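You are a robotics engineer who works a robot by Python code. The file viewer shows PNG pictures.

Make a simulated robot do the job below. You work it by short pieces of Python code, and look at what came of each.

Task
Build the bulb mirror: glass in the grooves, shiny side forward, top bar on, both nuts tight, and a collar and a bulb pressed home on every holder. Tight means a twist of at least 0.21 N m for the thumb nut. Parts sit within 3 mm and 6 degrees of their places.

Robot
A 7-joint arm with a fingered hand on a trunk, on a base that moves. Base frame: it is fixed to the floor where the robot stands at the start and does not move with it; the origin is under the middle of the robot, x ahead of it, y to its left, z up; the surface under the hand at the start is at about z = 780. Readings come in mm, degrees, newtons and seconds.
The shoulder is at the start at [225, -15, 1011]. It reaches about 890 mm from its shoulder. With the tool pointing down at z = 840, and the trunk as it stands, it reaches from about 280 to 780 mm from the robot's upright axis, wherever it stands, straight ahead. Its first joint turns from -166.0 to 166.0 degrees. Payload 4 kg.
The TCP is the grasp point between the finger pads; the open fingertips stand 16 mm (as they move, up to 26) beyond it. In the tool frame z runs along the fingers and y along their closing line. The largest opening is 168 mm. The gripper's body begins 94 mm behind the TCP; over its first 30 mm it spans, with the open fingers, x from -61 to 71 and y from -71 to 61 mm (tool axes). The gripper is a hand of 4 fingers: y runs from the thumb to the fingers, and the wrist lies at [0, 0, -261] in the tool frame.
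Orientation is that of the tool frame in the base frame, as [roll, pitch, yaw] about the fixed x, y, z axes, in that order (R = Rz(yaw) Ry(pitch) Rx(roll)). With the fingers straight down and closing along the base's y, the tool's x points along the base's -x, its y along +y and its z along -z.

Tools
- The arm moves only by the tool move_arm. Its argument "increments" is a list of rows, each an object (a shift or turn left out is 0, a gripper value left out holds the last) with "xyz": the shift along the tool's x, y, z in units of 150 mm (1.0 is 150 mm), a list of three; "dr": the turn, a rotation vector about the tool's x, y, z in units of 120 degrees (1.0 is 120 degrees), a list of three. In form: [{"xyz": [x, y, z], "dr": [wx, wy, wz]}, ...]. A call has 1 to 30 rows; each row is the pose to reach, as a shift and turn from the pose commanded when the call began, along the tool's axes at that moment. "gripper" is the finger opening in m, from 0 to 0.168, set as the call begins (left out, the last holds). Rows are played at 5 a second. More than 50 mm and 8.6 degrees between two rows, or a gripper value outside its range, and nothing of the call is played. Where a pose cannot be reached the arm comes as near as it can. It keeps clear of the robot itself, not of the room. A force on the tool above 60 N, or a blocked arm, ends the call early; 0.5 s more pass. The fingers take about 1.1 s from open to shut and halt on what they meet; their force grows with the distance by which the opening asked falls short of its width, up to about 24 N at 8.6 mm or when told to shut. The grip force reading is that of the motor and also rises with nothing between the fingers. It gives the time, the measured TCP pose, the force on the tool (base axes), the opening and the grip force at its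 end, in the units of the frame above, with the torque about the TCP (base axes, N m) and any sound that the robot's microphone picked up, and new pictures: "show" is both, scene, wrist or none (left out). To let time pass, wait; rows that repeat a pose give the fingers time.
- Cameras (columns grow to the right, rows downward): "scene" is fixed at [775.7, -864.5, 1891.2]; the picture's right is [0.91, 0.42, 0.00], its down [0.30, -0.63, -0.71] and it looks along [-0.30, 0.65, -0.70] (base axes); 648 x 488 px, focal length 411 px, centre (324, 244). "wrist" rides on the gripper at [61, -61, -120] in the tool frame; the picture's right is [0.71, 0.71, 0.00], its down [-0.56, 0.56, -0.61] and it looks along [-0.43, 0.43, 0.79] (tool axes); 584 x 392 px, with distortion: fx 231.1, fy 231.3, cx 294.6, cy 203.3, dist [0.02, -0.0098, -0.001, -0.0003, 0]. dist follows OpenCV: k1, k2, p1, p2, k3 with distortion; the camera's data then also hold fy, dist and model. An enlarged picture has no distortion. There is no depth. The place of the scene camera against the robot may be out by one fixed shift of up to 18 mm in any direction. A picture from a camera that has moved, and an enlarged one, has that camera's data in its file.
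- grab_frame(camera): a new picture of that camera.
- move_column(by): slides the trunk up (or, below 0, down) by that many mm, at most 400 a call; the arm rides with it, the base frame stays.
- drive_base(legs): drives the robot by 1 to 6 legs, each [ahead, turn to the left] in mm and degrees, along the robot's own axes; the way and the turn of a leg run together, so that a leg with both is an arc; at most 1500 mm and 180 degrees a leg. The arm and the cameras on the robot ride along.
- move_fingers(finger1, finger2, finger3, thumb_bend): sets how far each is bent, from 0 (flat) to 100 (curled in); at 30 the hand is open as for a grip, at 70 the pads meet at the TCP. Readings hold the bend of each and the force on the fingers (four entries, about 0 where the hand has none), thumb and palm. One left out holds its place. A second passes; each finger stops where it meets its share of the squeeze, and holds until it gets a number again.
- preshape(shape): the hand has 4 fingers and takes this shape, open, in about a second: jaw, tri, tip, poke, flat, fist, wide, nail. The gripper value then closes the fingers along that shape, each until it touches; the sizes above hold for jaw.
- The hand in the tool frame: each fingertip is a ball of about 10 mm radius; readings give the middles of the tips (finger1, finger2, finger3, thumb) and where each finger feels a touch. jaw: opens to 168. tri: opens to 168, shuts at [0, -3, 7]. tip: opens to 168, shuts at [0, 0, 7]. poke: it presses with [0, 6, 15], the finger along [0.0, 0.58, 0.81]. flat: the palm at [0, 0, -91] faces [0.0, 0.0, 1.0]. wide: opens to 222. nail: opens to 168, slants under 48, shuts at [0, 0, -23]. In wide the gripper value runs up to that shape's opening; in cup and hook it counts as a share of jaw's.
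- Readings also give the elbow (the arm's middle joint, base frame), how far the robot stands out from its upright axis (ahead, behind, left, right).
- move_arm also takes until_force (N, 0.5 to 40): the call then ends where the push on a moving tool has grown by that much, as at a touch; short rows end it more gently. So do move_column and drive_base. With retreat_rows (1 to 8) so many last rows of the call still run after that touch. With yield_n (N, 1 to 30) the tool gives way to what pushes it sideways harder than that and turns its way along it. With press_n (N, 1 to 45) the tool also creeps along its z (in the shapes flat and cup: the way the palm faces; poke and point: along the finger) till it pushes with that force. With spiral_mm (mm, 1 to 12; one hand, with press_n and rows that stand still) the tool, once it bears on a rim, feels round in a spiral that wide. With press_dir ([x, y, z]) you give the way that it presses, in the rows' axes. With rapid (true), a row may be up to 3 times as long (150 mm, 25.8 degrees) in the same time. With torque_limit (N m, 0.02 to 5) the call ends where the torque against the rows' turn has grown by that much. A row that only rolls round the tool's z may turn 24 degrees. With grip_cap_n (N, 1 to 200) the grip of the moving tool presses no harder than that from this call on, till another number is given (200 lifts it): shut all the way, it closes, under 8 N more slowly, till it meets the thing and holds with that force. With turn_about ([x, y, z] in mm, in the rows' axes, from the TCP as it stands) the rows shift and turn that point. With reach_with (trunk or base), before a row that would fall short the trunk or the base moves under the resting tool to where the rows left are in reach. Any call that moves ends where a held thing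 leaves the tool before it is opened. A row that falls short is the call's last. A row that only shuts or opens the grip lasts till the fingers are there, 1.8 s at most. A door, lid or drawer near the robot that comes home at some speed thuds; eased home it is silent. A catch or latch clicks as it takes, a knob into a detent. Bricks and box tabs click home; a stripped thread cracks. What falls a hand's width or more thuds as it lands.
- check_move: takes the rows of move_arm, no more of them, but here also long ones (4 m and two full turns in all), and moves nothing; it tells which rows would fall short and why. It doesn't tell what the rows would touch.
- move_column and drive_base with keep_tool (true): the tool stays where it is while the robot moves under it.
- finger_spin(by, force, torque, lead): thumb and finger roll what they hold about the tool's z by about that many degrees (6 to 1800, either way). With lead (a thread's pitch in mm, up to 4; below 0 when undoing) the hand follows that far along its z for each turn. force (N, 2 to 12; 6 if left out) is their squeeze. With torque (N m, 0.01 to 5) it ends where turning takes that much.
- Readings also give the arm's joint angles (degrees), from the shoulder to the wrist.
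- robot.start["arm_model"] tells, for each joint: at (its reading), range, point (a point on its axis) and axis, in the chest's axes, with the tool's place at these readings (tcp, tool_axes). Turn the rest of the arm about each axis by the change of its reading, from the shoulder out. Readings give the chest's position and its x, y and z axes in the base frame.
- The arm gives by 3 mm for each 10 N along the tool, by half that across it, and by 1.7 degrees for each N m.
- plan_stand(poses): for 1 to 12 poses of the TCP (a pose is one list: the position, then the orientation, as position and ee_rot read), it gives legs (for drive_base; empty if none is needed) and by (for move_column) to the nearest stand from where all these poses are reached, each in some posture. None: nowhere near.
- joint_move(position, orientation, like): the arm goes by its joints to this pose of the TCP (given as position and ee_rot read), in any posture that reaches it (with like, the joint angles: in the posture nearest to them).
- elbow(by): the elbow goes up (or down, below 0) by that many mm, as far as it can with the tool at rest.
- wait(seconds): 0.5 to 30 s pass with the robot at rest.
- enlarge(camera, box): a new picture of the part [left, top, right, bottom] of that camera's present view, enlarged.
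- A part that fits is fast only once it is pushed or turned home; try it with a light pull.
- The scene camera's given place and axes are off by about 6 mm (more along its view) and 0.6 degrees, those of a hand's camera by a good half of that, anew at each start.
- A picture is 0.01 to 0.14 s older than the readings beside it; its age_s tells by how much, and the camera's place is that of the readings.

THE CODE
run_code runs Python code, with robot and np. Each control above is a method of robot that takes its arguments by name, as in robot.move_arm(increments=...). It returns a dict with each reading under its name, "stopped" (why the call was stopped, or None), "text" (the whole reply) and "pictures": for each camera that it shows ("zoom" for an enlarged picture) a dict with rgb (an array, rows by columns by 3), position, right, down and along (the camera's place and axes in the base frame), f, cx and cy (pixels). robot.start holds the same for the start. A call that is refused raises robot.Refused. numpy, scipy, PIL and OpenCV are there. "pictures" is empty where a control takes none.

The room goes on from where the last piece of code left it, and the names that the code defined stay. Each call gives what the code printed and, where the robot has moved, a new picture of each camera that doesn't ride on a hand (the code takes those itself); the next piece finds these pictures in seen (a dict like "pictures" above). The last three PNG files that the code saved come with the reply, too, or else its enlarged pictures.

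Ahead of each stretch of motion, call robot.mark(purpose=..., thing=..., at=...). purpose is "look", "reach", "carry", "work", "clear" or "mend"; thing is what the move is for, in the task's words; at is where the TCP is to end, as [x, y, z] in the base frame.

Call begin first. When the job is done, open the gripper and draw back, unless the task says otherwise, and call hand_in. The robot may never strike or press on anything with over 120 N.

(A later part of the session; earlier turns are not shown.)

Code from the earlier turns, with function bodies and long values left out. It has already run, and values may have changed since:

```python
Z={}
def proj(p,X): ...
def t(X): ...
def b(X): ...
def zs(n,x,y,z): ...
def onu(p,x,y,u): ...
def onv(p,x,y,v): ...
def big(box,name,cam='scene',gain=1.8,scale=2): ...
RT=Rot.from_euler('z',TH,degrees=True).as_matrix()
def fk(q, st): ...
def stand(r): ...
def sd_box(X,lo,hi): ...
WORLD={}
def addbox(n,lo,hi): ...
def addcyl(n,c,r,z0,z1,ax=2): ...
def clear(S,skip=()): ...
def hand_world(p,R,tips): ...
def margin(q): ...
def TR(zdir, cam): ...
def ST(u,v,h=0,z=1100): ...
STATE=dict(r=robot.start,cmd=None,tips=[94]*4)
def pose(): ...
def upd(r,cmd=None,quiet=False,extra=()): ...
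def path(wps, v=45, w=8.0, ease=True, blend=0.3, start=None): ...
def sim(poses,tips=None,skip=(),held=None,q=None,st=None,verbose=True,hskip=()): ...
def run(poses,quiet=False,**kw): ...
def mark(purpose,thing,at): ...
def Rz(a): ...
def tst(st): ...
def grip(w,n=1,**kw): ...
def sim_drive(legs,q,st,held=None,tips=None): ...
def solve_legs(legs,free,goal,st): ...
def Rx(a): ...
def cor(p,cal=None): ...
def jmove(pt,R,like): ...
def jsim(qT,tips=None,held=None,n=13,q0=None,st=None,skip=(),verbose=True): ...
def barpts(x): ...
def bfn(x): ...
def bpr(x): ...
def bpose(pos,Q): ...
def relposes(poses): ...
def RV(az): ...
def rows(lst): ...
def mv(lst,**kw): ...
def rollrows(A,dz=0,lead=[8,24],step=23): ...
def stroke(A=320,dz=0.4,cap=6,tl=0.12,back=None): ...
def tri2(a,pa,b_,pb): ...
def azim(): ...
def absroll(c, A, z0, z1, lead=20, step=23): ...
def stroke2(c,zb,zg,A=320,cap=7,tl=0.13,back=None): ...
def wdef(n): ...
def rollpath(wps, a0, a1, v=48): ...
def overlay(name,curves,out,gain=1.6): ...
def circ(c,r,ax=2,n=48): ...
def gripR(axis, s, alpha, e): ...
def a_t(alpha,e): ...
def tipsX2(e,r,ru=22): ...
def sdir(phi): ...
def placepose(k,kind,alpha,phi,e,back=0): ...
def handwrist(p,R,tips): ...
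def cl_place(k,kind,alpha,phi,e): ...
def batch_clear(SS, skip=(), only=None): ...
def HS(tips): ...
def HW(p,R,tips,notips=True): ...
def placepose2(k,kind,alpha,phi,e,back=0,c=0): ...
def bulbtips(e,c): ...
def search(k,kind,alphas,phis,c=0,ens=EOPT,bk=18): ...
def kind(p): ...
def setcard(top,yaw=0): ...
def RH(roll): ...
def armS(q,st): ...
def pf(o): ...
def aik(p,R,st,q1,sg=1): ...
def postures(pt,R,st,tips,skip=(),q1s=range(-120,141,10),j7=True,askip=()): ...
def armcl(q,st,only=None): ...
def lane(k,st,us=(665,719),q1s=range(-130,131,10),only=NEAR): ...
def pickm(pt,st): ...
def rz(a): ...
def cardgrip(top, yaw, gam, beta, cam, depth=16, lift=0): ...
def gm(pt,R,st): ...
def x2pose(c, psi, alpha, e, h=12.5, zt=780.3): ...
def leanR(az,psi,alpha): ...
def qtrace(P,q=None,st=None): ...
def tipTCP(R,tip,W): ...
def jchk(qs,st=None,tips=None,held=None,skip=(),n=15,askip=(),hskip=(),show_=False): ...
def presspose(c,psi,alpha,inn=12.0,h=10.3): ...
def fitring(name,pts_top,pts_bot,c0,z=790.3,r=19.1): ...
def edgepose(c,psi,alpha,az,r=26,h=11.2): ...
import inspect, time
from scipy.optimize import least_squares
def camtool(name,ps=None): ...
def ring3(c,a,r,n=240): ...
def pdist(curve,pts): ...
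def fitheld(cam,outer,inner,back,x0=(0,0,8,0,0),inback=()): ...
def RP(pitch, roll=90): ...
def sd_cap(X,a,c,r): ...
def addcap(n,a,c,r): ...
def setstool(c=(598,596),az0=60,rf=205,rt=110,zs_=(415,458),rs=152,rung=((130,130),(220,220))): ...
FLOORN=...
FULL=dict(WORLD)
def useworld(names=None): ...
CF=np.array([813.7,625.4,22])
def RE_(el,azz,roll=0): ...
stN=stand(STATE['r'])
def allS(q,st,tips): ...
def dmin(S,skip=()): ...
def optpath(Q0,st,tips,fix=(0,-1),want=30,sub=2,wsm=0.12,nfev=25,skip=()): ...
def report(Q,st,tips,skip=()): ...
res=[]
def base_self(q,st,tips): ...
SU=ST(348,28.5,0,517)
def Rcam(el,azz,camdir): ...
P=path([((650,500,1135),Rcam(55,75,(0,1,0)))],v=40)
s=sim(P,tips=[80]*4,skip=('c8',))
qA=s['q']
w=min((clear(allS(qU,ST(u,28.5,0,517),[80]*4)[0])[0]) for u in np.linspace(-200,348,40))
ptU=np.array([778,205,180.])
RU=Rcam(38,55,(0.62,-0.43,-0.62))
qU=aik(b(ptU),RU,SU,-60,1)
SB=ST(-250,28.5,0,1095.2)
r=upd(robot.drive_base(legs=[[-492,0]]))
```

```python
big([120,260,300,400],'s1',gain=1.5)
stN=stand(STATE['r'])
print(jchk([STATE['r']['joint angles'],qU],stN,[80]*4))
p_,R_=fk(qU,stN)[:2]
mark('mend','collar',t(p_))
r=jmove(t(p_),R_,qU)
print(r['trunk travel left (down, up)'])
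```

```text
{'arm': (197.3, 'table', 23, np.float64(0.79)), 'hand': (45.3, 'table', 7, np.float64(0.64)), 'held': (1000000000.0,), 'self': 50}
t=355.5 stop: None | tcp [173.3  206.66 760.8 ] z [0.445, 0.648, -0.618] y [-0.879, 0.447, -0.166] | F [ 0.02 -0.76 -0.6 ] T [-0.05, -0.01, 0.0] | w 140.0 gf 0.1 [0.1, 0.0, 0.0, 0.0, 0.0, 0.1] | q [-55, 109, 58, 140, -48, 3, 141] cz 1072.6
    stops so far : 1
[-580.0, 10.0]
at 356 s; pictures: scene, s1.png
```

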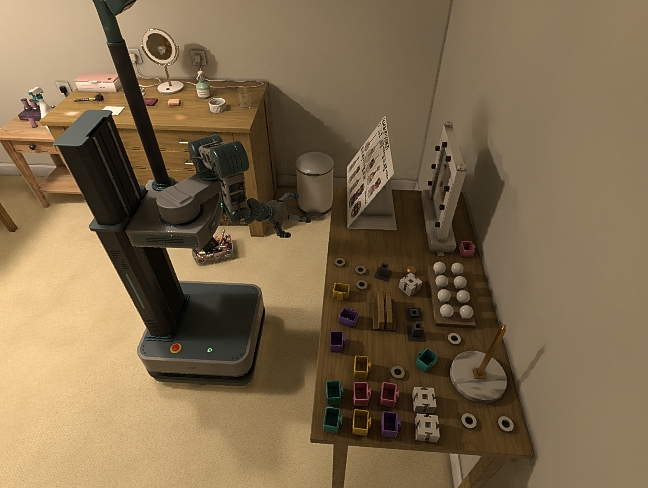

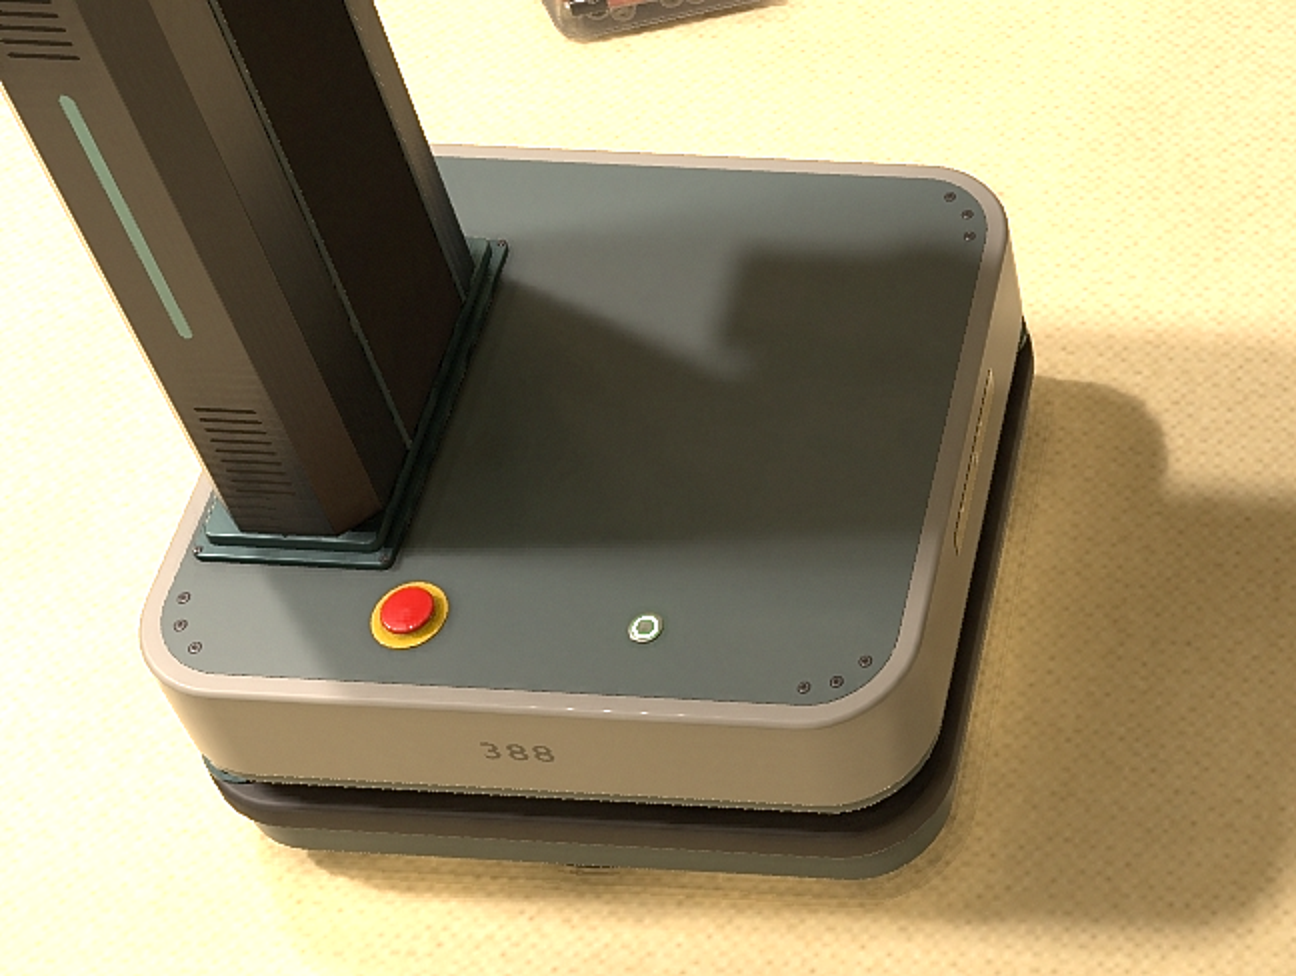

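```python
for z in (200,220,240,260): print(z,[np.round(zs('s1',*px,z)[:2]-tst(stand(STATE['r']))[:2]) for px in [(500,690),(700,155),(935,550)]])
q=np.array(STATE['r']['joint angles']);print(base_self(q,ST(0,0,0,492.6),[80]*4))
mark('mend','collar',t(pose()[0])-[0,0,580])
r=upd(robot.move_column(by=-400),quiet=True)
r=upd(robot.move_column(by=-178))
print(r['trunk travel left (down, up)'], r['elbow'])
big([0,0,584,392],'u1',cam='wrist',gain=1.6)
```

```text
200 [array([ -26., -185.]), array([-11., 267.]), array([235., -63.])]
220 [array([ -17., -196.]), array([ -3., 251.]), array([240., -75.])]
240 [array([  -9., -207.]), array([  5., 234.]), array([245., -88.])]
260 [array([  -1., -218.]), array([ 13., 218.]), array([ 250., -100.])]
32
t=363.0 stop: None | tcp [175.31 206.3  202.4 ] z [0.443, 0.65, -0.617] y [-0.881, 0.444, -0.165] | F [ 0.37 -0.15  0.4 ] T [-0.01, 0.0, -0.02] | w 140.0 gf 0.0 [0.0, 0.0, 0.0, 0.0, 0.0, 0.0] | q [-55, 109, 59, 140, -48, 3, 141] cz 516.4
    out of reach, approached as far as the arm can : row 1
    stops so far : 1
[0.0, 590.0] [54.7, -16.1, 623.2]
at 363 s; pictures: scene, u1.png
```

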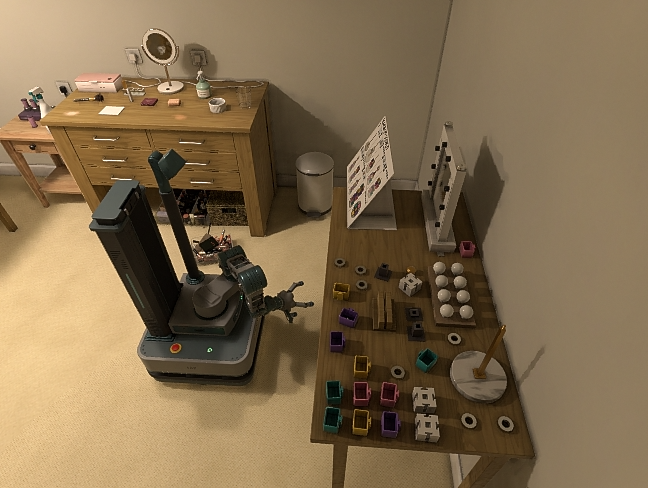

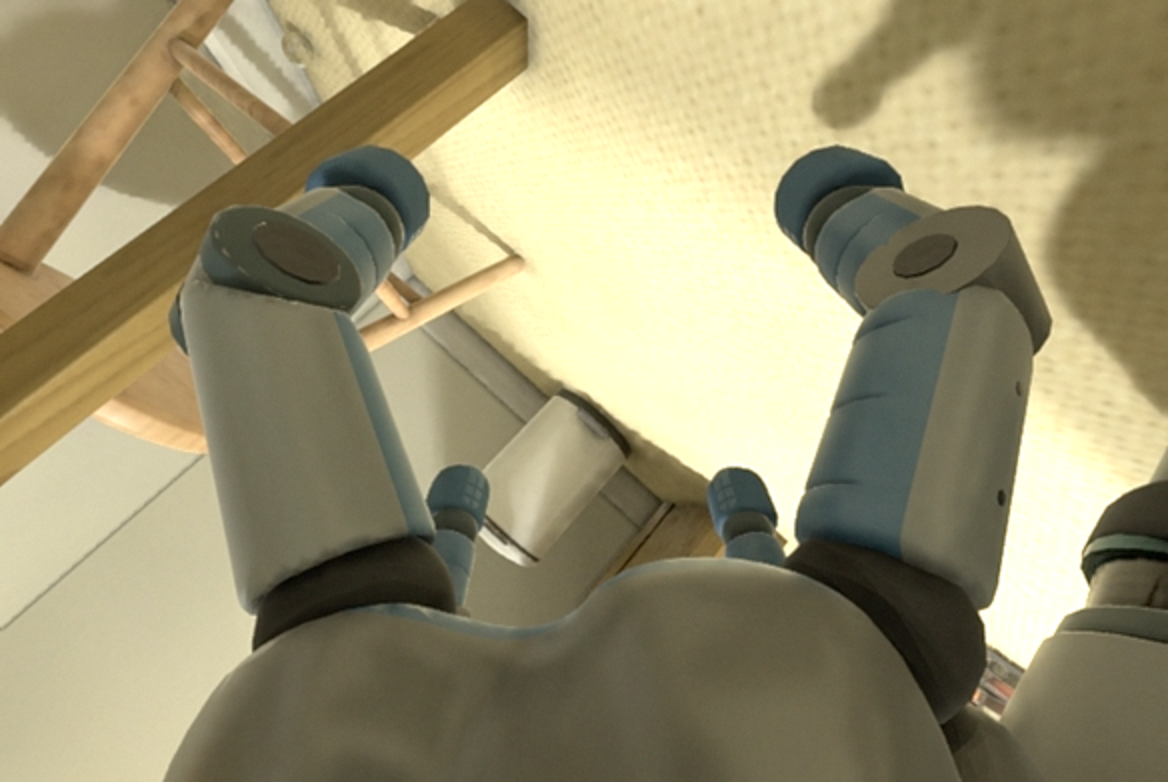

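```python
big([0,0,280,240],'u2',cam='wrist',gain=1.6)
def line(a,c,n=12): return np.linspace(np.array(a,float),np.array(c,float),n)
def stoolcurves(c=(598,596),az0=60,rf=205,rt=110,z0=415,z1=458,rs=152,zr=150):
    def lp(i,z):
        a=np.radians(az0+90*i);r_=rf+(rt-rf)*z/z0;return np.array([c[0]+r_*np.cos(a),c[1]+r_*np.sin(a),z])
    o=[(circ([c[0],c[1],z0],rs),(255,0,0)),(circ([c[0],c[1],z1],rs),(255,0,0))]
    for i in range(4): o+=[(line(lp(i,0),lp(i,z0)),(0,0,255)),(line(lp(i,zr),lp(i+1,zr)),(0,160,0))]
    for uu,vv in [(396,322),(440,322),(396,368)]: o.append((line((uu,vv,0),(uu,vv,500)),(255,0,255)))
    o.append((ring3((813.7,625.4,19),(0.56,0.83,0),19.1,40),(255,0,0)))
    return o
overlay('u2',stoolcurves(),'ov.png',gain=1.0)
print(t(cor(Z['u2'])['position']))
```

```text
[167.36  58.96 241.06]
at 363 s; pictures: u2.png, ov.png
```

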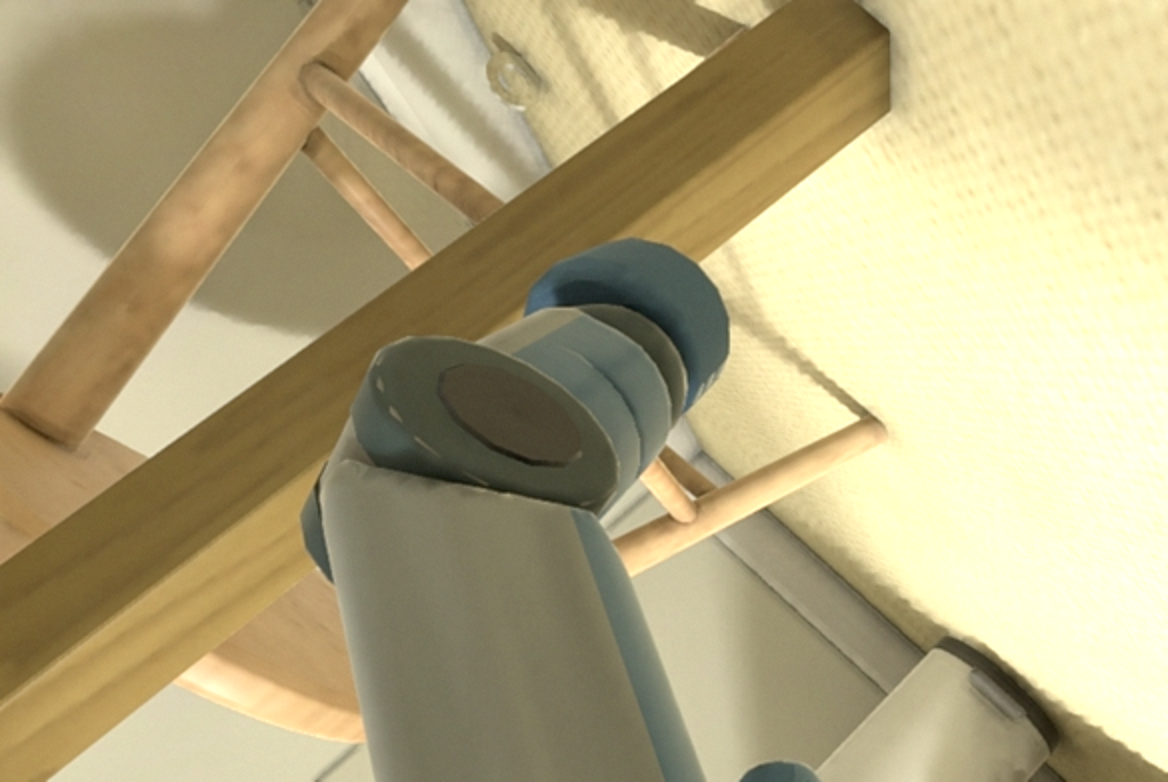

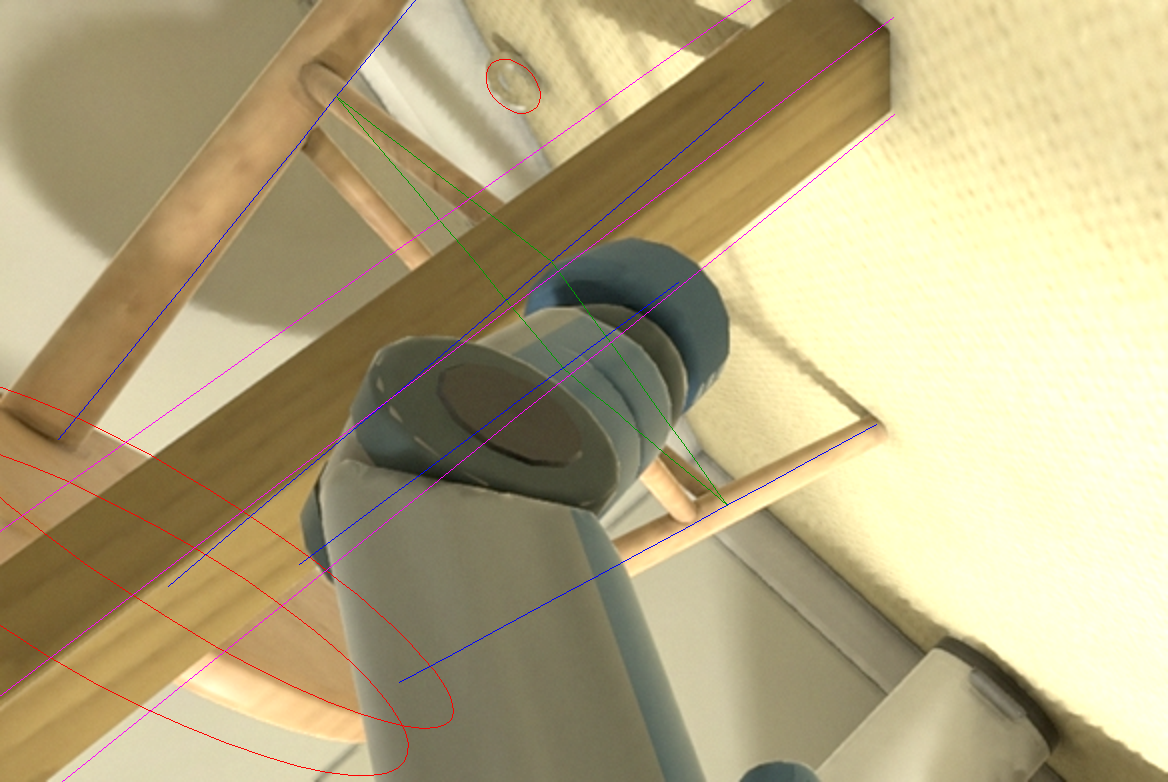

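```python
p0,R0=pose()
P=path([(t(p0)+[4,2,-26],R0)],v=20); s=sim(P,tips=[80]*4); print(base_self(s['q'],stand(STATE['r']),[80]*4))
r=run(P); print(r['elbow'])
stN=stand(r); q=np.array(r['joint angles'])
L=solve_legs([[595,-0.6]],[(0,0)],np.array([342,28,0]),stN); print(L)
sim_drive(L,q,stN,tips=[80]*4)
S_=allS(q,stN,[80]*4)[0]; print('top',(S_[:,2]+S_[:,3]).max(), r['stands out'])
```

```text
sim rows 3 err 0.0000 margin 8 arm (244.8, 'table', 11, 0) hand (101.5, 'floor', 7, 2) held  q [-55, 108, 65, 136, -48, 1, 140]
32
t=363.8 stop: None | tcp [179.86 209.13 175.3 ] z [0.444, 0.651, -0.615] y [-0.881, 0.444, -0.166] | F [-0.33 -0.3  -0.3 ] T [0.0, 0.01, -0.01] | w 140.0 gf 0.0 [0.1, 0.0, 0.1, 0.0, 0.1, 0.1] | q [-54, 108, 65, 136, -48, 1, 140] cz 516.3
    joints allow a turn about the tool's z of : [40.0, -340.0]
    stops so far : 1
[64.8, -16.8, 596.7]
[[594.9, -0.6]]
drive end [341.99  26.77  -0.01 516.3 ] base 26 arm (37.2, 'apron', 10) hand (40.8, 'wall', 37) held (1000000000.0,)
top 652.8188808008559 [522.0, 263.0, 267.0, 267.0]
at 364 s; pictures: scene
```

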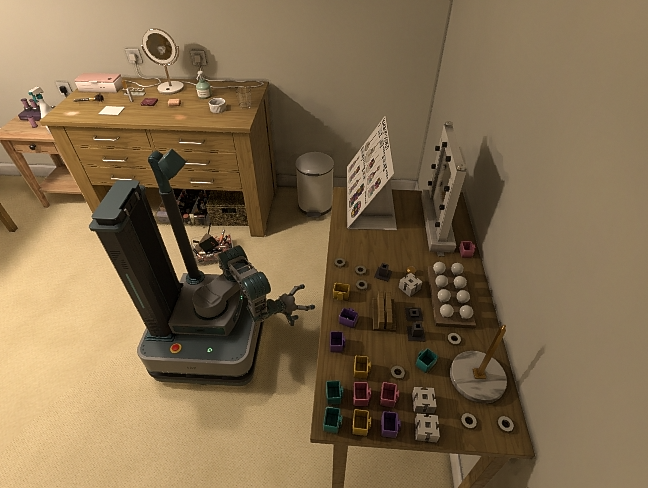

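```python
mark('mend','collar',(775,210,175))
r=upd(robot.drive_base(legs=[[455,-0.5]]))
print(tst(stand(r)))
big([0,0,584,392],'u3',cam='wrist',gain=1.8)
big([250,130,420,330],'s1',gain=1.5)
```

```text
t=366.6 stop: None | tcp [636.71 207.38 176.  ] z [0.449, 0.645, -0.618] y [-0.877, 0.451, -0.167] | F [-0.3   0.87  0.5 ] T [-0.03, 0.01, 0.01] | w 140.0 gf 0.2 [0.1, 0.1, 0.0, 0.0, 0.0, 0.1] | q [-54, 108, 65, 136, -48, 1, 140] cz 516.2
    stops so far : 1
[201.54  27.34   0.12 516.2 ]
at 367 s; pictures: scene, u3.png, s1.png
```

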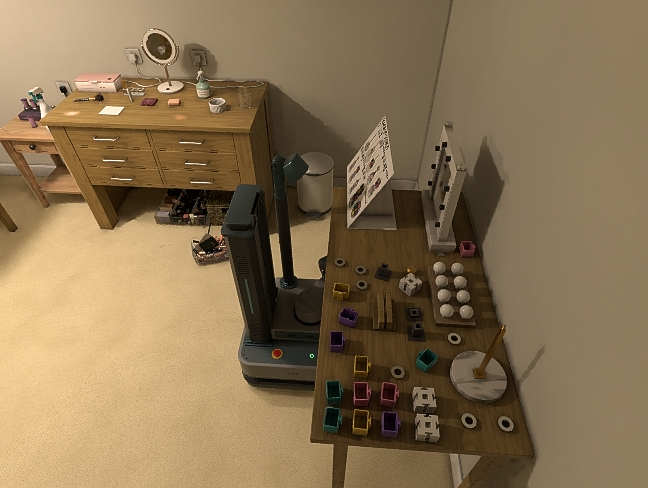

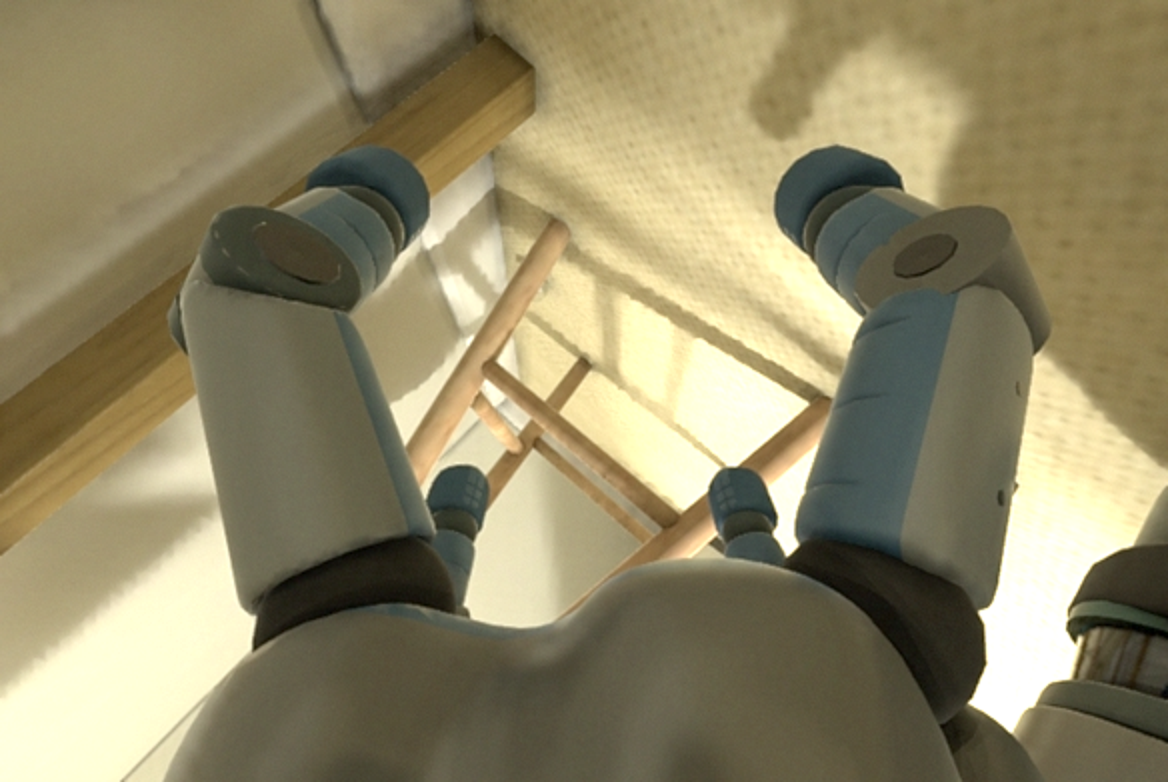

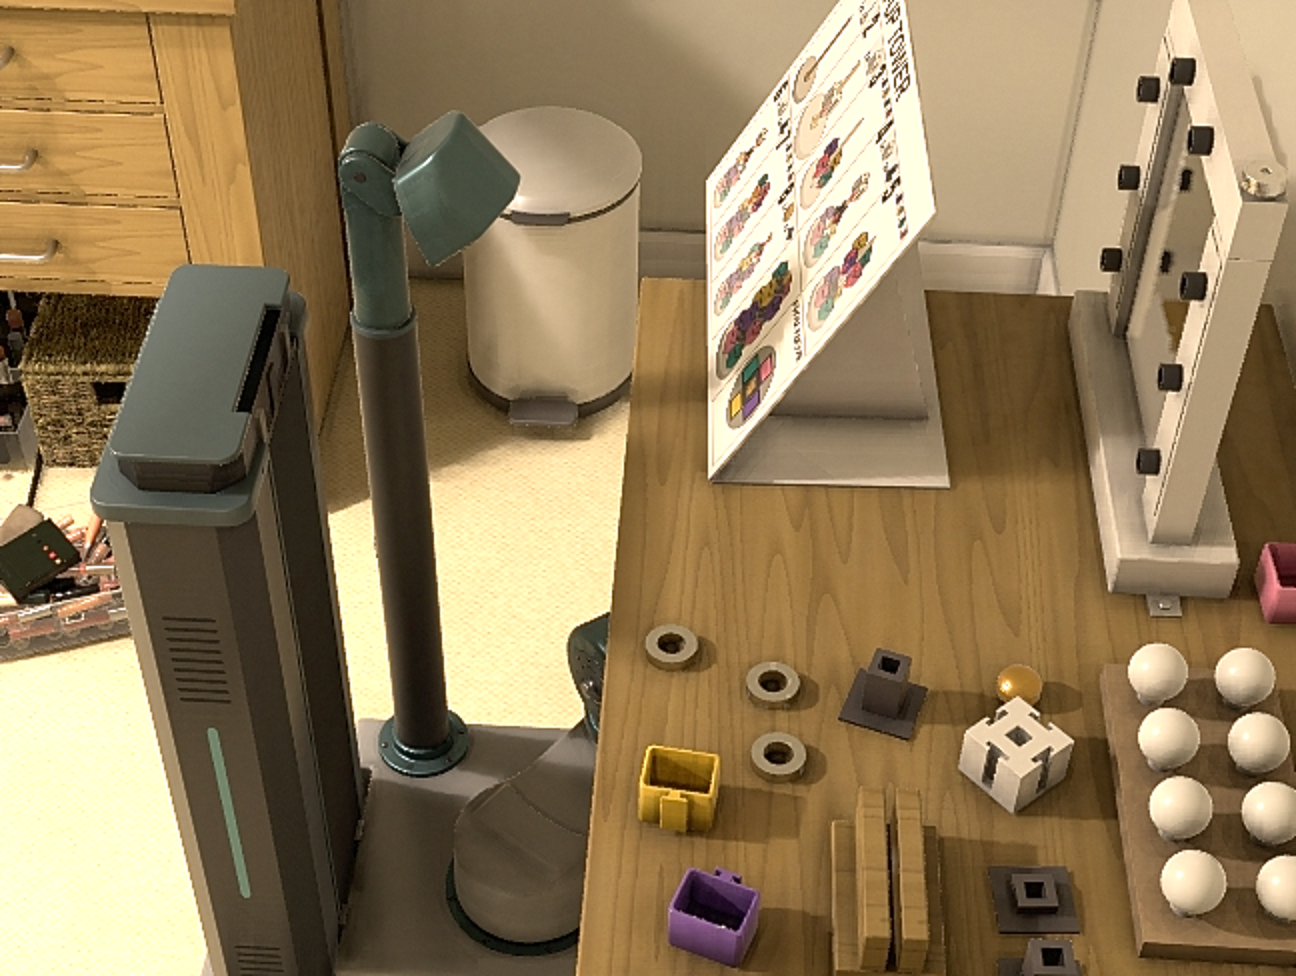

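```python
big([180,0,400,270],'u4',cam='wrist',gain=1.6)
overlay('u4',stoolcurves()+[(line((uu,vv,0),(uu,vv,500)),(255,0,255)) for uu,vv in [(836,320),(882,320),(836,368)]]+[(line((885,200,0),(885,1000,0)),(0,255,255)),(line((900,200,120),(900,1000,120)),(0,255,255))],'ov.png',gain=1.0)
print(onv(cor(Z['s1']),432,470,170) if False else '')
for px in [(428,440),(372,440),(434,530),(380,530)]:
    c=cor(Z['s1']); 
    try: print(px,onv(c,px[0],px[1],170))
    except Exception as e: print(e)
print(zs('s1',625,440,780.3),zs('s1',610,600,780.3))
```

```text
(428, 440) [155.54 170.   747.85]
(372, 440) [108.65 170.   745.  ]
(434, 530) [153.68 170.   644.65]
(380, 530) [106.47 170.   641.47]
[335.96 165.23 780.3 ] [335.56 -18.15 780.3 ]
at 367 s; pictures: u4.png, ov.png
```

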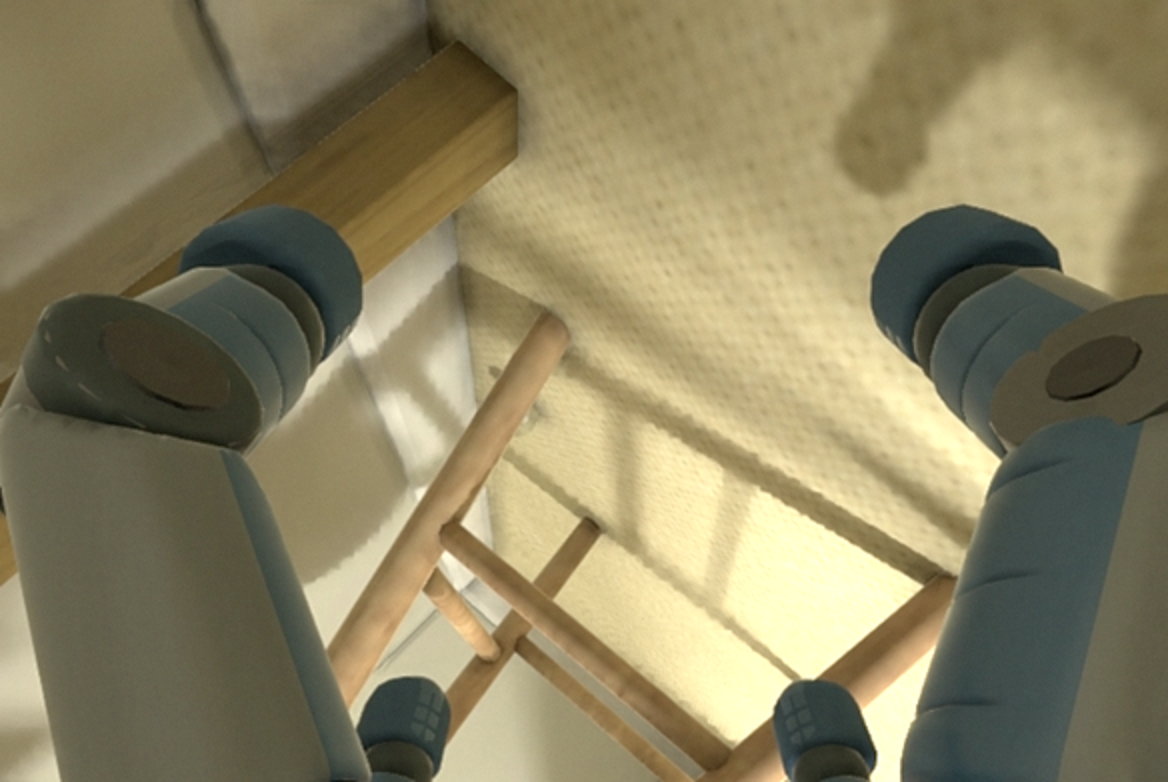

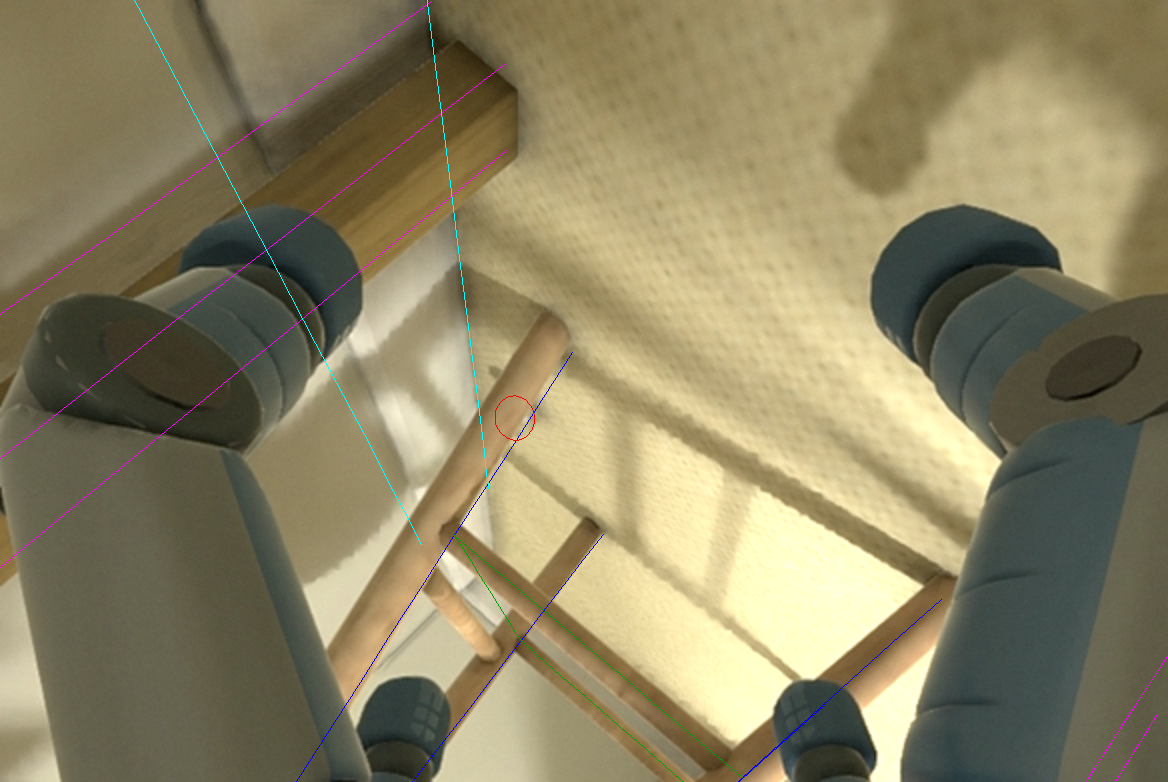

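```python
def lp_(x,i,z):
    a=np.radians(x[2]+90*i);r_=x[3]+(x[4]-x[3])*z/415;return np.array([x[0]+r_*np.cos(a),x[1]+r_*np.sin(a),z])
def pj(n,X): return proj(cor(Z[n]),b(np.array(X,float)))
obsL=[('u4',3,[(520,382),(470,465),(400,578),(345,665)]),('u4',0,[(548,585),(470,690)]),('u4',2,[(870,668),(760,752)]),('u2',3,[(365,5),(290,110),(170,265),(50,410)]),('u2',1,[(780,478),(630,555)])]
obsF=[('u4',3,(553,328)),('u4',0,(591,528)),('u2',1,(875,430)),('fl1',0,(414,114)),('fl1',3,(511,518))]
def f(x):
    o=[]
    for n,i,pts in obsL: o+=pdist(pj(n,[lp_(x,i,z) for z in np.linspace(-20,470,8)]),pts)
    for n,i,px in obsF: o+=list(pj(n,lp_(x,i,5))-px)
    return o
s=least_squares(f,[598,596,60,205,110]);print(s.x,np.round(s.fun,1)); SX=s.x
print([np.round(lp_(SX,3,z)) for z in (0,100,200,300,415)])
c=cor(Z['u4']);print('leg width',44/c['f']*np.dot(b(lp_(SX,3,100))-c['position'],c['along']))
print('table leg',zs('u4',458,42,0),zs('u4',517,92,0),zs('u4',517,157,0))
print('skirt',zs('u4',430,10,0),zs('u4',458,230,0),zs('u4',492,540,0))
print('skirt top',onu(c,200,30,897),onu(c,262,160,897),onu(c,400,465,897))
print('rungs',[(z,np.round(pj('u4',lp_(SX,3,z)))) for z in (140,150,160,170,180,190)])
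print('top',[(z,np.round(pj('u2',lp_(SX,3,z)))) for z in (400,415,430)])
```

```text
[606.57 595.08  59.92 216.51 112.54] [ 1.3 -0.1 -0.2  0.6  0.4 -1.4 -4.6  4.1  1.2 -3.4 -2.9  3.7  0.5  0.7 -3.1  8.3 -1.   2.9 -1.9  0.7 -0.4  0.7  3.7  4.8]
[array([794., 487.,   0.]), array([772., 499., 100.]), array([751., 512., 200.]), array([729., 524., 300.]), array([704., 539., 415.])]
leg width 29.930751470053174
table leg [866.4  328.95   0.  ] [828.16 328.57   0.  ] [828.29 366.1    0.  ]
skirt [883.99 324.85   0.  ] [883.17 469.05   0.  ] [ 894.08 1274.86   -0.  ]
skirt top [897.   279.82 108.08] [897.   340.9  107.15] [897.  714.7 108.6]
rungs [(140, array([445., 505.])), (150, array([437., 518.])), (160, array([429., 531.])), (170, array([421., 544.])), (180, array([412., 558.])), (190, array([404., 571.]))]
top [(400, array([ 59., 405.])), (415, array([ 42., 426.])), (430, array([ 26., 448.]))]
at 367 s; pictures: none, as the robot has not moved
```

```python
for k in [k for k in FULL if k.startswith('rung')]: FULL.pop(k); WORLD.pop(k,None)
addcyl('seat',SX[:2],150,412,460)
for i in range(4):
    addcap('sleg%d'%i,lp_(SX,i,0),lp_(SX,i,415),15.5); addcap('rung%d'%i,lp_(SX,i,185 if i%2 else 160),lp_(SX,i+1,185 if i%2 else 160),10)
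addcap('rung3',lp_(SX,3,185),lp_(SX,0,185),10); addcap('rung2',lp_(SX,2,155),lp_(SX,3,155),10)
addbox('tlegBL',(828,328,0),(867,367,755)); addbox('tlegFL',(394,326,0),(434,367,755)); addbox('skirt',(883.5,-2000,0),(1000,2000,110)); addbox('wall',(897,-2000,0),(1000,2000,2000))
FULL.update(WORLD)
FLOORN=['table','wall','floor','skirt','tlegBL','apronL','seat','sleg3','sleg2','rung2','rung3']
useworld(FLOORN)
SU=ST(362,27,0,516.3)
from scipy.optimize import minimize
def Rz_(el,azz,roll): return RE_(el,azz,roll)
def evalpose(x,pt_fn,tips,skip=('floor',),q1=None):
    R=Rz_(*x[:3]); pt=pt_fn(R); q=aik(b(pt),R,SU,x[3] if q1 is None else q1,1)
    if q is None: return -100,None
    S,p,_=allS(q,SU,tips); d=dmin(S,skip); return -8*np.log(np.exp(-d/8).sum())-max(0,15-margin(q).min()),q
ptf=lambda R:CF-6.5*(RT.T@R[:,2])
out=[]
for x0 in [(62,90,0,-50),(70,85,0,-40),(55,95,0,-50)]:
    s=minimize(lambda x:-evalpose(x,ptf,[33]*4)[0],x0,method='Nelder-Mead',options=dict(maxfev=300,initial_simplex=np.vstack([x0,x0+np.diag([5,6,8,10])])))
    q=evalpose(s.x,ptf,[33]*4)[1];print(np.round(s.x,1),-s.fun);report([q],SU,[33]*4,skip=('floor',));print(clear(allS(q,SU,[33]*4)[0])[:5])
```

```text
[ 71.8  93.4   0.5 -35.2] -6.334661876013242
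[-35, -21, 103, 25, -14, 37, 111] [814 623  28] az 93 el 72 [(9.0, 'skirt', 21), (14.6, 'sleg3', 14)] 164
[(4.8, 'floor', 35), (9.0, 'skirt', 21), (14.6, 'sleg3', 14), (19.7, 'wall', 13), (28.1, 'rung3', 47)]
[ 71.8  93.4   0.5 -35.2] -6.3346618813632345
[-35, -21, 103, 25, -14, 37, 111] [814 623  28] az 93 el 72 [(9.0, 'skirt', 21), (14.6, 'sleg3', 14)] 164
[(4.8, 'floor', 35), (9.0, 'skirt', 21), (14.6, 'sleg3', 14), (19.7, 'wall', 13), (28.1, 'rung3', 47)]
[ 71.8  93.4   0.5 -35.2] -6.334666695164945
[-35, -21, 103, 25, -14, 37, 111] [814 623  28] az 93 el 72 [(9.0, 'skirt', 21), (14.6, 'sleg3', 14)] 164
[(4.8, 'floor', 35), (9.0, 'skirt', 21), (14.6, 'sleg3', 14), (19.7, 'wall', 13), (28.1, 'rung3', 47)]
at 367 s; pictures: none, as the robot has not moved
```

```python
from functools import lru_cache
def optpath(Q0,st,tips,fix=(0,-1),want=32,sub=3,wsm=0.25,nfev=30,skip=(),q1=None):
    Q0=np.array(Q0,float);free=[i for i in range(len(Q0)) if i not in [f%len(Q0) for f in fix]]
    @lru_cache(maxsize=8192)
    def cq(tq):
        q=np.array(tq);S,p,R=allS(q,st,tips);d=dmin(S,skip);h=np.maximum(want-d,0)
        L=(S[8:,:3]-[st[0],st[1],0])@Rz(st[2]);db=(sd_box(L,(-262,-269,0),(255,269,240))-S[8:,3]).min()
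        return np.r_[h*h/want,np.maximum(12-margin(q),0)*3,max(0,35-db)]
    def f(x):
        Q=Q0.copy();Q[free]=x.reshape(-1,7);o=[(wsm*np.diff(Q,axis=0)).ravel(),(1.5*wsm*np.diff(Q,2,axis=0)).ravel()]
        for a,c in zip(Q[:-1],Q[1:]):
            for s_ in np.arange(sub)/sub:o.append(cq(tuple(a+(c-a)*s_)))
        return np.concatenate(o)
    s=least_squares(f,Q0[free].ravel(),max_nfev=nfev,x_scale=5.0)
    Q=Q0.copy();Q[free]=s.x.reshape(-1,7);return Q
way=[((740,340,150),50,55),((770,400,190),52,60),((795,450,220),58,64),((815,500,235),68,66),((822,545,220),80,68),((820,580,150),90,69),((815,608,75),93,70)]
Q=[aik(b(np.array(pt,float)),RE_(el,azz),SU,-42,1) for pt,azz,el in way]
print([q is None for q in Q])
Q=[q for q in Q if q is not None]
t0=time.time();Qo=optpath(Q,SU,[22]*4,nfev=25);print(time.time()-t0);report(Qo,SU,[22]*4)
print(jchk(Qo,SU,[22]*4,n=6))
```

```text
[True, False, False, False, False, False, False]
16.029172897338867
[-42, -5, 37, 144, -3, -32, 87] [770 400 190] az 52 el 60 [(-10.1, 'table', 5), (-9.6, 'apronL', 5)] 141
[8, -63, 58, 120, -20, -15, 122] [700 366 111] az 104 el 64 [(49.7, 'tlegBL', 11), (64.8, 'rung2', 51)] 146
[22, -88, 47, 99, 1, -2, 138] [802 475 239] az 65 el 54 [(17.4, 'sleg3', 51), (20.6, 'tlegBL', 36)] 194
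[12, -81, 48, 85, 6, 12, 120] [834 541 287] az 59 el 54 [(19.8, 'wall', 21), (23.4, 'seat', 56)] 247
[-14, -47, 56, 74, -12, 23, 109] [815 616 247] az 85 el 61 [(15.0, 'seat', 14), (19.1, 'tlegBL', 9)] 264
[-42, -10, 81, 60, -14, 22, 104] [815 608  75] az 93 el 70 [(11.8, 'sleg3', 46), (13.1, 'rung3', 46)] 228
{'arm': (0.4, 'apronL', 11, np.float64(0.2)), 'hand': (11.8, 'sleg3', 28, np.float64(1.0)), 'held': (1000000000.0,), 'self': 146}
at 367 s; pictures: none, as the robot has not moved
```

```python
qnow=np.array(STATE['r']['joint angles'])
qpre=Qo[1].copy()
T22=[20]*4
print('direct',jchk([qnow,qpre],SU,T22,show_=True), min(base_self(qnow+(qpre-qnow)*s_,SU,T22) for s_ in np.linspace(0,1,15)))
qend=aik(b(np.array([816,603,105.])),RE_(70,92),SU,-35,1)
Q1=np.array([qpre,(qpre+Qo[2])/2,Qo[2],Qo[3],Qo[4],(Qo[4]+qend)/2,qend])
Q2=optpath(Q1,SU,T22,nfev=25,want=30,wsm=0.2);report(Q2,SU,T22)
def dense(Q,st,step=14):
    P=[]
    for a,c in zip(Q[:-1],Q[1:]):
        n=max(2,int(np.ceil(np.linalg.norm(fk(a,st)[0]-fk(c,st)[0])/step)))
        for s_ in np.arange(1,n+1)/n: P.append(tuple(fk(a+(c-a)*s_,st)[:2]))
    return P
P=dense(Q2,SU);Qt,e=qtrace(P,Q2[0],SU);print(e);report(Qt[::4],SU,T22)
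```

```text
[[801, 221, 164], [805, 233, 154], [807, 244, 145], [809, 254, 136], [809, 264, 129], [808, 273, 123], [806, 283, 117], [801, 293, 113], [794, 304, 110], [783, 315, 108], [769, 328, 107], [751, 341, 107], [728, 354, 109], [700, 366, 111]]
direct {'arm': (-3.2, 'wall', 17, np.float64(0.64)), 'hand': (-22.9, 'wall', 43, np.float64(0.5)), 'held': (1000000000.0,), 'self': 88} 31
[8, -63, 58, 120, -20, -15, 122] [700 366 111] az 104 el 64 [(49.7, 'tlegBL', 11), (65.8, 'rung2', 51)] 146
[11, -75, 53, 113, -6, 5, 136] [718 346 118] az 98 el 79 [(42.9, 'tlegBL', 21), (49.3, 'table', 4)] 158
[10, -79, 47, 95, 7, 16, 142] [808 464 224] az 52 el 68 [(22.1, 'sleg3', 51), (22.3, 'tlegBL', 31)] 219
[7, -76, 48, 84, 8, 28, 130] [818 500 258] az 50 el 69 [(25.9, 'wall', 21), (26.9, 'table', 4)] 256
[0, -65, 50, 77, 1, 34, 114] [826 534 271] az 64 el 71 [(22.1, 'wall', 21), (24.7, 'seat', 57)] 259
[-15, -46, 57, 69, -11, 31, 109] [819 609 248] az 85 el 66 [(19.1, 'seat', 14), (20.6, 'tlegBL', 9)] 260
[-35, -19, 75, 65, -13, 23, 106] [816 603 105] az 92 el 70 [(11.4, 'sleg3', 46), (15.7, 'rung3', 38)] 242
0.00016249195311281134
[8, -63, 58, 120, -20, -15, 122] [700 366 111] az 104 el 64 [(49.7, 'tlegBL', 11), (65.8, 'rung2', 51)] 146
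[-2, -60, 50, 119, -5, 1, 134] [733 364 128] az 86 el 79 [(29.9, 'tlegBL', 21), (35.2, 'table', 4)] 171
[-4, -59, 47, 116, -1, 3, 136] [761 399 155] az 68 el 76 [(23.2, 'tlegBL', 26), (23.4, 'table', 4)] 188
[-6, -59, 44, 112, 2, 6, 138] [786 433 187] az 58 el 72 [(11.5, 'table', 4), (17.0, 'sleg3', 51)] 207
[-8, -58, 40, 109, 5, 9, 140] [808 464 224] az 52 el 68 [(-0.5, 'table', 4), (22.1, 'sleg3', 51)] 228
[-11, -54, 39, 100, 6, 20, 129] [818 500 258] az 50 el 69 [(-3.1, 'table', 4), (20.8, 'apronL', 8)] 265
[-14, -48, 45, 86, -2, 28, 111] [826 547 266] az 68 el 70 [(14.8, 'apronL', 7), (17.6, 'table', 4)] 263
[-18, -42, 53, 76, -9, 29, 108] [821 597 251] az 82 el 67 [(8.1, 'apronL', 5), (21.9, 'seat', 14)] 261
[-21, -38, 62, 69, -12, 28, 108] [823 611 208] az 86 el 67 [(16.6, 'seat', 14), (19.2, 'wall', 31)] 261
[-24, -34, 70, 64, -12, 27, 108] [823 610 156] az 89 el 69 [(17.3, 'wall', 13), (18.8, 'rung3', 41)] 249
[-26, -31, 78, 60, -12, 25, 109] [816 603 105] az 92 el 70 [(11.4, 'sleg3', 46), (15.7, 'rung3', 38)] 230
at 367 s; pictures: none, as the robot has not moved
```

```python
Pc=[tuple(fk(q,SU)[:2]) for q in Q2]
Rg=RE_(70,93); pg=CF-6.5*(RT.T@Rg[:,2])
p_s=np.array([722,305,140.]); R_s=RE_(66,75)
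wp=[((745,385,150),RE_(70,62))]+[(t(p),R) for p,R in Pc[2:6]]+[((819,605,120),RE_(69,92)),(pg,Rg)]
PP=path(wp,v=14,w=4,ease=False,start=(b(p_s),R_s))
for ub in (330,345,362):
    st=ST(ub,27,0,516.3)
    for q1 in (0,15,30,45,60):
        q=aik(b(p_s),R_s,st,q1,1)
        if q is None: continue
        Qt,e=qtrace(PP,q,st)
        ca=min(clear(allS(x,st,T22)[0][:18],('floor',))[0]+(i,) for i,x in enumerate(Qt))
        print(ub,q1,np.round(q).astype(int).tolist(),'e %.4f'%e,'arm',ca,'m %.0f'%min(margin(x).min() for x in Qt),'base',min(base_self(x,st,T22) for x in Qt[:6]),'end',np.round(Qt[-1]).astype(int).tolist())
print(len(PP),min(clear(hand_world(p,R,T22),('floor',))[0]+(i,) for i,(p,R) in enumerate(PP)))
```

```text
330 0 [0, -48, 48, 138, -12, -27, 88] e 0.0138 arm (-9.1, 'table', 4, 17) m 8 base 75 end [-49, 2, 110, 12, -19, 42, 107]
330 15 [15, -69, 49, 130, -9, -21, 96] e 0.0138 arm (5.8, 'table', 4, 17) m 13 base 75 end [-49, 2, 105, 21, -18, 38, 106]
330 30 [30, -86, 51, 121, -8, -14, 100] e 0.0138 arm (8.7, 'sleg3', 14, 44) m 13 base 75 end [-49, 2, 105, 21, -18, 38, 106]
330 45 [45, -101, 54, 110, -8, -6, 100] e 0.0138 arm (8.7, 'sleg3', 14, 44) m 13 base 75 end [-49, 2, 105, 21, -18, 38, 106]
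330 60 [60, -114, 58, 99, -9, 1, 99] e 0.0138 arm (8.7, 'sleg3', 14, 44) m 13 base 75 end [-49, 2, 105, 21, -18, 38, 106]
345 0 [0, -51, 48, 140, -11, -30, 91] e 0.0001 arm (-12.8, 'table', 4, 18) m 7 base 60 end [-44, -7, 102, 28, -16, 34, 107]
345 15 [15, -72, 48, 132, -8, -23, 99] e 0.0001 arm (2.6, 'table', 4, 18) m 15 base 60 end [-41, -10, 103, 26, -16, 35, 108]
345 30 [30, -89, 50, 123, -7, -16, 102] e 0.0002 arm (11.9, 'sleg3', 14, 44) m 14 base 60 end [-40, -12, 104, 24, -16, 36, 109]
345 45 [45, -103, 53, 112, -7, -8, 102] e 0.0002 arm (11.8, 'sleg3', 14, 44) m 13 base 60 end [-39, -13, 105, 22, -16, 37, 109]
345 60 [60, -116, 57, 101, -8, -1, 101] e 0.0002 arm (11.7, 'sleg3', 14, 44) m 12 base 60 end [-38, -14, 106, 20, -16, 37, 110]
362 0 [0, -55, 48, 142, -9, -32, 96] e 0.0002 arm (-16.3, 'table', 4, 18) m 5 base 43 end [-41, -12, 97, 39, -14, 28, 107]
362 15 [15, -76, 48, 134, -6, -25, 103] e 0.0001 arm (-0.5, 'table', 4, 18) m 13 base 43 end [-37, -18, 98, 35, -14, 30, 109]
362 30 [30, -92, 50, 124, -5, -17, 105] e 0.0001 arm (11.6, 'sleg3', 14, 44) m 18 base 43 end [-34, -22, 100, 32, -14, 31, 110]
362 45 [45, -106, 52, 114, -6, -10, 105] e 0.0001 arm (11.4, 'sleg3', 14, 44) m 16 base 43 end [-32, -24, 102, 28, -14, 33, 111]
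362 60 [60, -118, 56, 104, -7, -3, 103] e 0.0001 arm (11.3, 'sleg3', 14, 44) m 14 base 43 end [-31, -26, 104, 24, -14, 35, 112]
44 (12.7, 'sleg3', 33, 12)
at 367 s; pictures: none, as the robot has not moved
```

```python
SU=ST(360,27,0,516.3)
qs=aik(b(p_s),R_s,SU,52,1); Qt,e=qtrace(PP,qs,SU)
Q3=optpath(Qt[[0,5,10,14,18,22,26,31,37]],SU,T22,nfev=20,want=30,wsm=0.2);report(Q3,SU,T22)
useworld()
stN=stand(STATE['r'])
print('reconf',jchk([qnow,qs],stN,T22,n=30,show_=True), min(base_self(qnow+(qs-qnow)*s_,stN,T22) for s_ in np.linspace(0,1,15)))
print(clear(allS(qs,stN,T22)[0])[:3])
sim_drive([[158,0]],qs,stN,tips=T22)
useworld(FLOORN)
```

```text
[52, -111, 54, 109, -6, -6, 104] [722 305 140] az 75 el 66 [(51.8, 'table', 4), (59.5, 'tlegBL', 21)] 106
[47, -112, 52, 99, -3, 10, 115] [724 353 173] az 74 el 70 [(42.6, 'table', 4), (53.6, 'tlegBL', 21)] 133
[42, -111, 49, 88, 1, 24, 124] [737 403 224] az 67 el 72 [(33.6, 'table', 4), (38.9, 'seat', 61)] 173
[35, -104, 47, 76, 6, 34, 129] [791 460 304] az 57 el 66 [(22.7, 'sleg3', 51), (23.4, 'tlegBL', 31)] 236
[26, -95, 49, 69, 9, 42, 126] [811 478 314] az 50 el 70 [(26.2, 'seat', 56), (26.2, 'tlegBL', 13)] 252
[15, -83, 52, 66, 7, 49, 119] [816 483 289] az 47 el 77 [(27.3, 'seat', 56), (27.4, 'sleg3', 51)] 246
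[6, -71, 57, 62, 1, 51, 113] [820 514 268] az 61 el 80 [(25.2, 'wall', 21), (25.6, 'tlegBL', 12)] 245
[-4, -59, 65, 52, -8, 45, 113] [823 593 253] az 81 el 72 [(21.0, 'wall', 31), (22.4, 'tlegBL', 9)] 248
[-10, -51, 84, 42, -13, 34, 115] [819 606 124] az 91 el 69 [(14.6, 'tlegBL', 9), (16.4, 'sleg3', 46)] 200
[[641, 210, 168], [646, 212, 161], [652, 212, 154], [656, 212, 148], [661, 211, 142], [666, 209, 136], [671, 208, 131], [675, 206, 126], [679, 204, 122], [683, 202, 118], [686, 200, 115], [689, 199, 112], [692, 198, 109], [694, 198, 107], [695, 199, 106], [695, 200, 105], [694, 203, 104], [693, 206, 104], [689, 210, 105], [685, 216, 106], [679, 222, 108], [671, 230, 110], [662, 238, 113], [650, 248, 116], [637, 258, 120], [622, 269, 124], [604, 281, 129], [585, 293, 134], [563, 306, 140]]
reconf {'arm': (2.5, 'apron', 11, np.float64(1.0)), 'hand': (70.1, 'tlegFL', 33, np.float64(1.0)), 'held': (1000000000.0,), 'self': 77} 31
[(2.5, 'apron', 5), (51.9, 'table', 4), (70.1, 'tlegFL', 51)]
drive end [359.54  27.68   0.12 516.2 ] base 25 arm (21.5, 'apron', 11) hand (60.6, 'tlegBL', 3) held (1000000000.0,)
at 367 s; pictures: none, as the robot has not moved
```

```python
useworld()
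p_s=np.array([728,305,100.])
qs=aik(b(p_s),R_s,SU,58,1); print(np.round(qs))
c=jchk([qnow,qs],stN,T22,n=30); print(c, min(base_self(qnow+(qs-qnow)*s_,stN,T22) for s_ in np.linspace(0,1,15)))
if c['arm'][0]>20 and c['hand'][0]>30:
    p_,R_=fk(qs,stN)[:2]
    mark('mend','collar',t(p_))
    r=grip(0.022,n=1,grip_cap_n=8); STATE['tips']=T22
    r=jmove(t(p_),R_,qs); print(r['elbow'])
    stN=stand(r); q=np.array(r['joint angles'])
    sim_drive([[158,0]],q,stN,tips=T22)
useworld(FLOORN)
```

```text
[  58. -115.   64.   99.   -7.   -6.  102.]
{'arm': (38.9, 'apron', 11, np.float64(1.0)), 'hand': (55.9, 'floor', 17, np.float64(0.69)), 'held': (1000000000.0,), 'self': 77} 31
t=369.0 stop: None | tcp [636.37 207.62 176.  ] z [0.449, 0.645, -0.618] y [-0.877, 0.451, -0.167] | F [-0.45  0.5  -0.9 ] T [0.01, -0.02, 0.01] | w 21.1 gf 0.0 [0.0, 0.0, 0.0, 0.0, 0.0, 0.0] | q [-54, 108, 65, 136, -48, 1, 140] cz 516.2
    mean force : [0.04, 0.08, 0.08]
    joints allow a turn about the tool's z of : [40.0, -340.0]
    stops so far : 1
    fingertips [[20.8, -0.1, 6.6], [-0.3, 19.9, 7.1], [-20.0, 0.1, 6.8], [0.3, -20.1, 6.9]]
t=376.0 stop: None | tcp [568.86 305.25 100.4 ] z [0.103, 0.391, -0.914] y [0.736, -0.648, -0.194] | F [ 0.19 -0.07  0.  ] T [-0.01, -0.02, -0.02] | w 21.3 gf 0.1 [0.1, 0.0, 0.0, 0.0, 0.0, 0.0] | q [57, -114, 63, 100, -7, -6, 102] cz 514.2
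    stops so far : 1
[416.4, 272.2, 602.6]
drive end [359.45  27.78   0.15 514.2 ] base 25 arm (52.2, 'apron', 11) hand (54.4, 'tlegBL', 3) held (1000000000.0,)
at 376 s; pictures: scene
```

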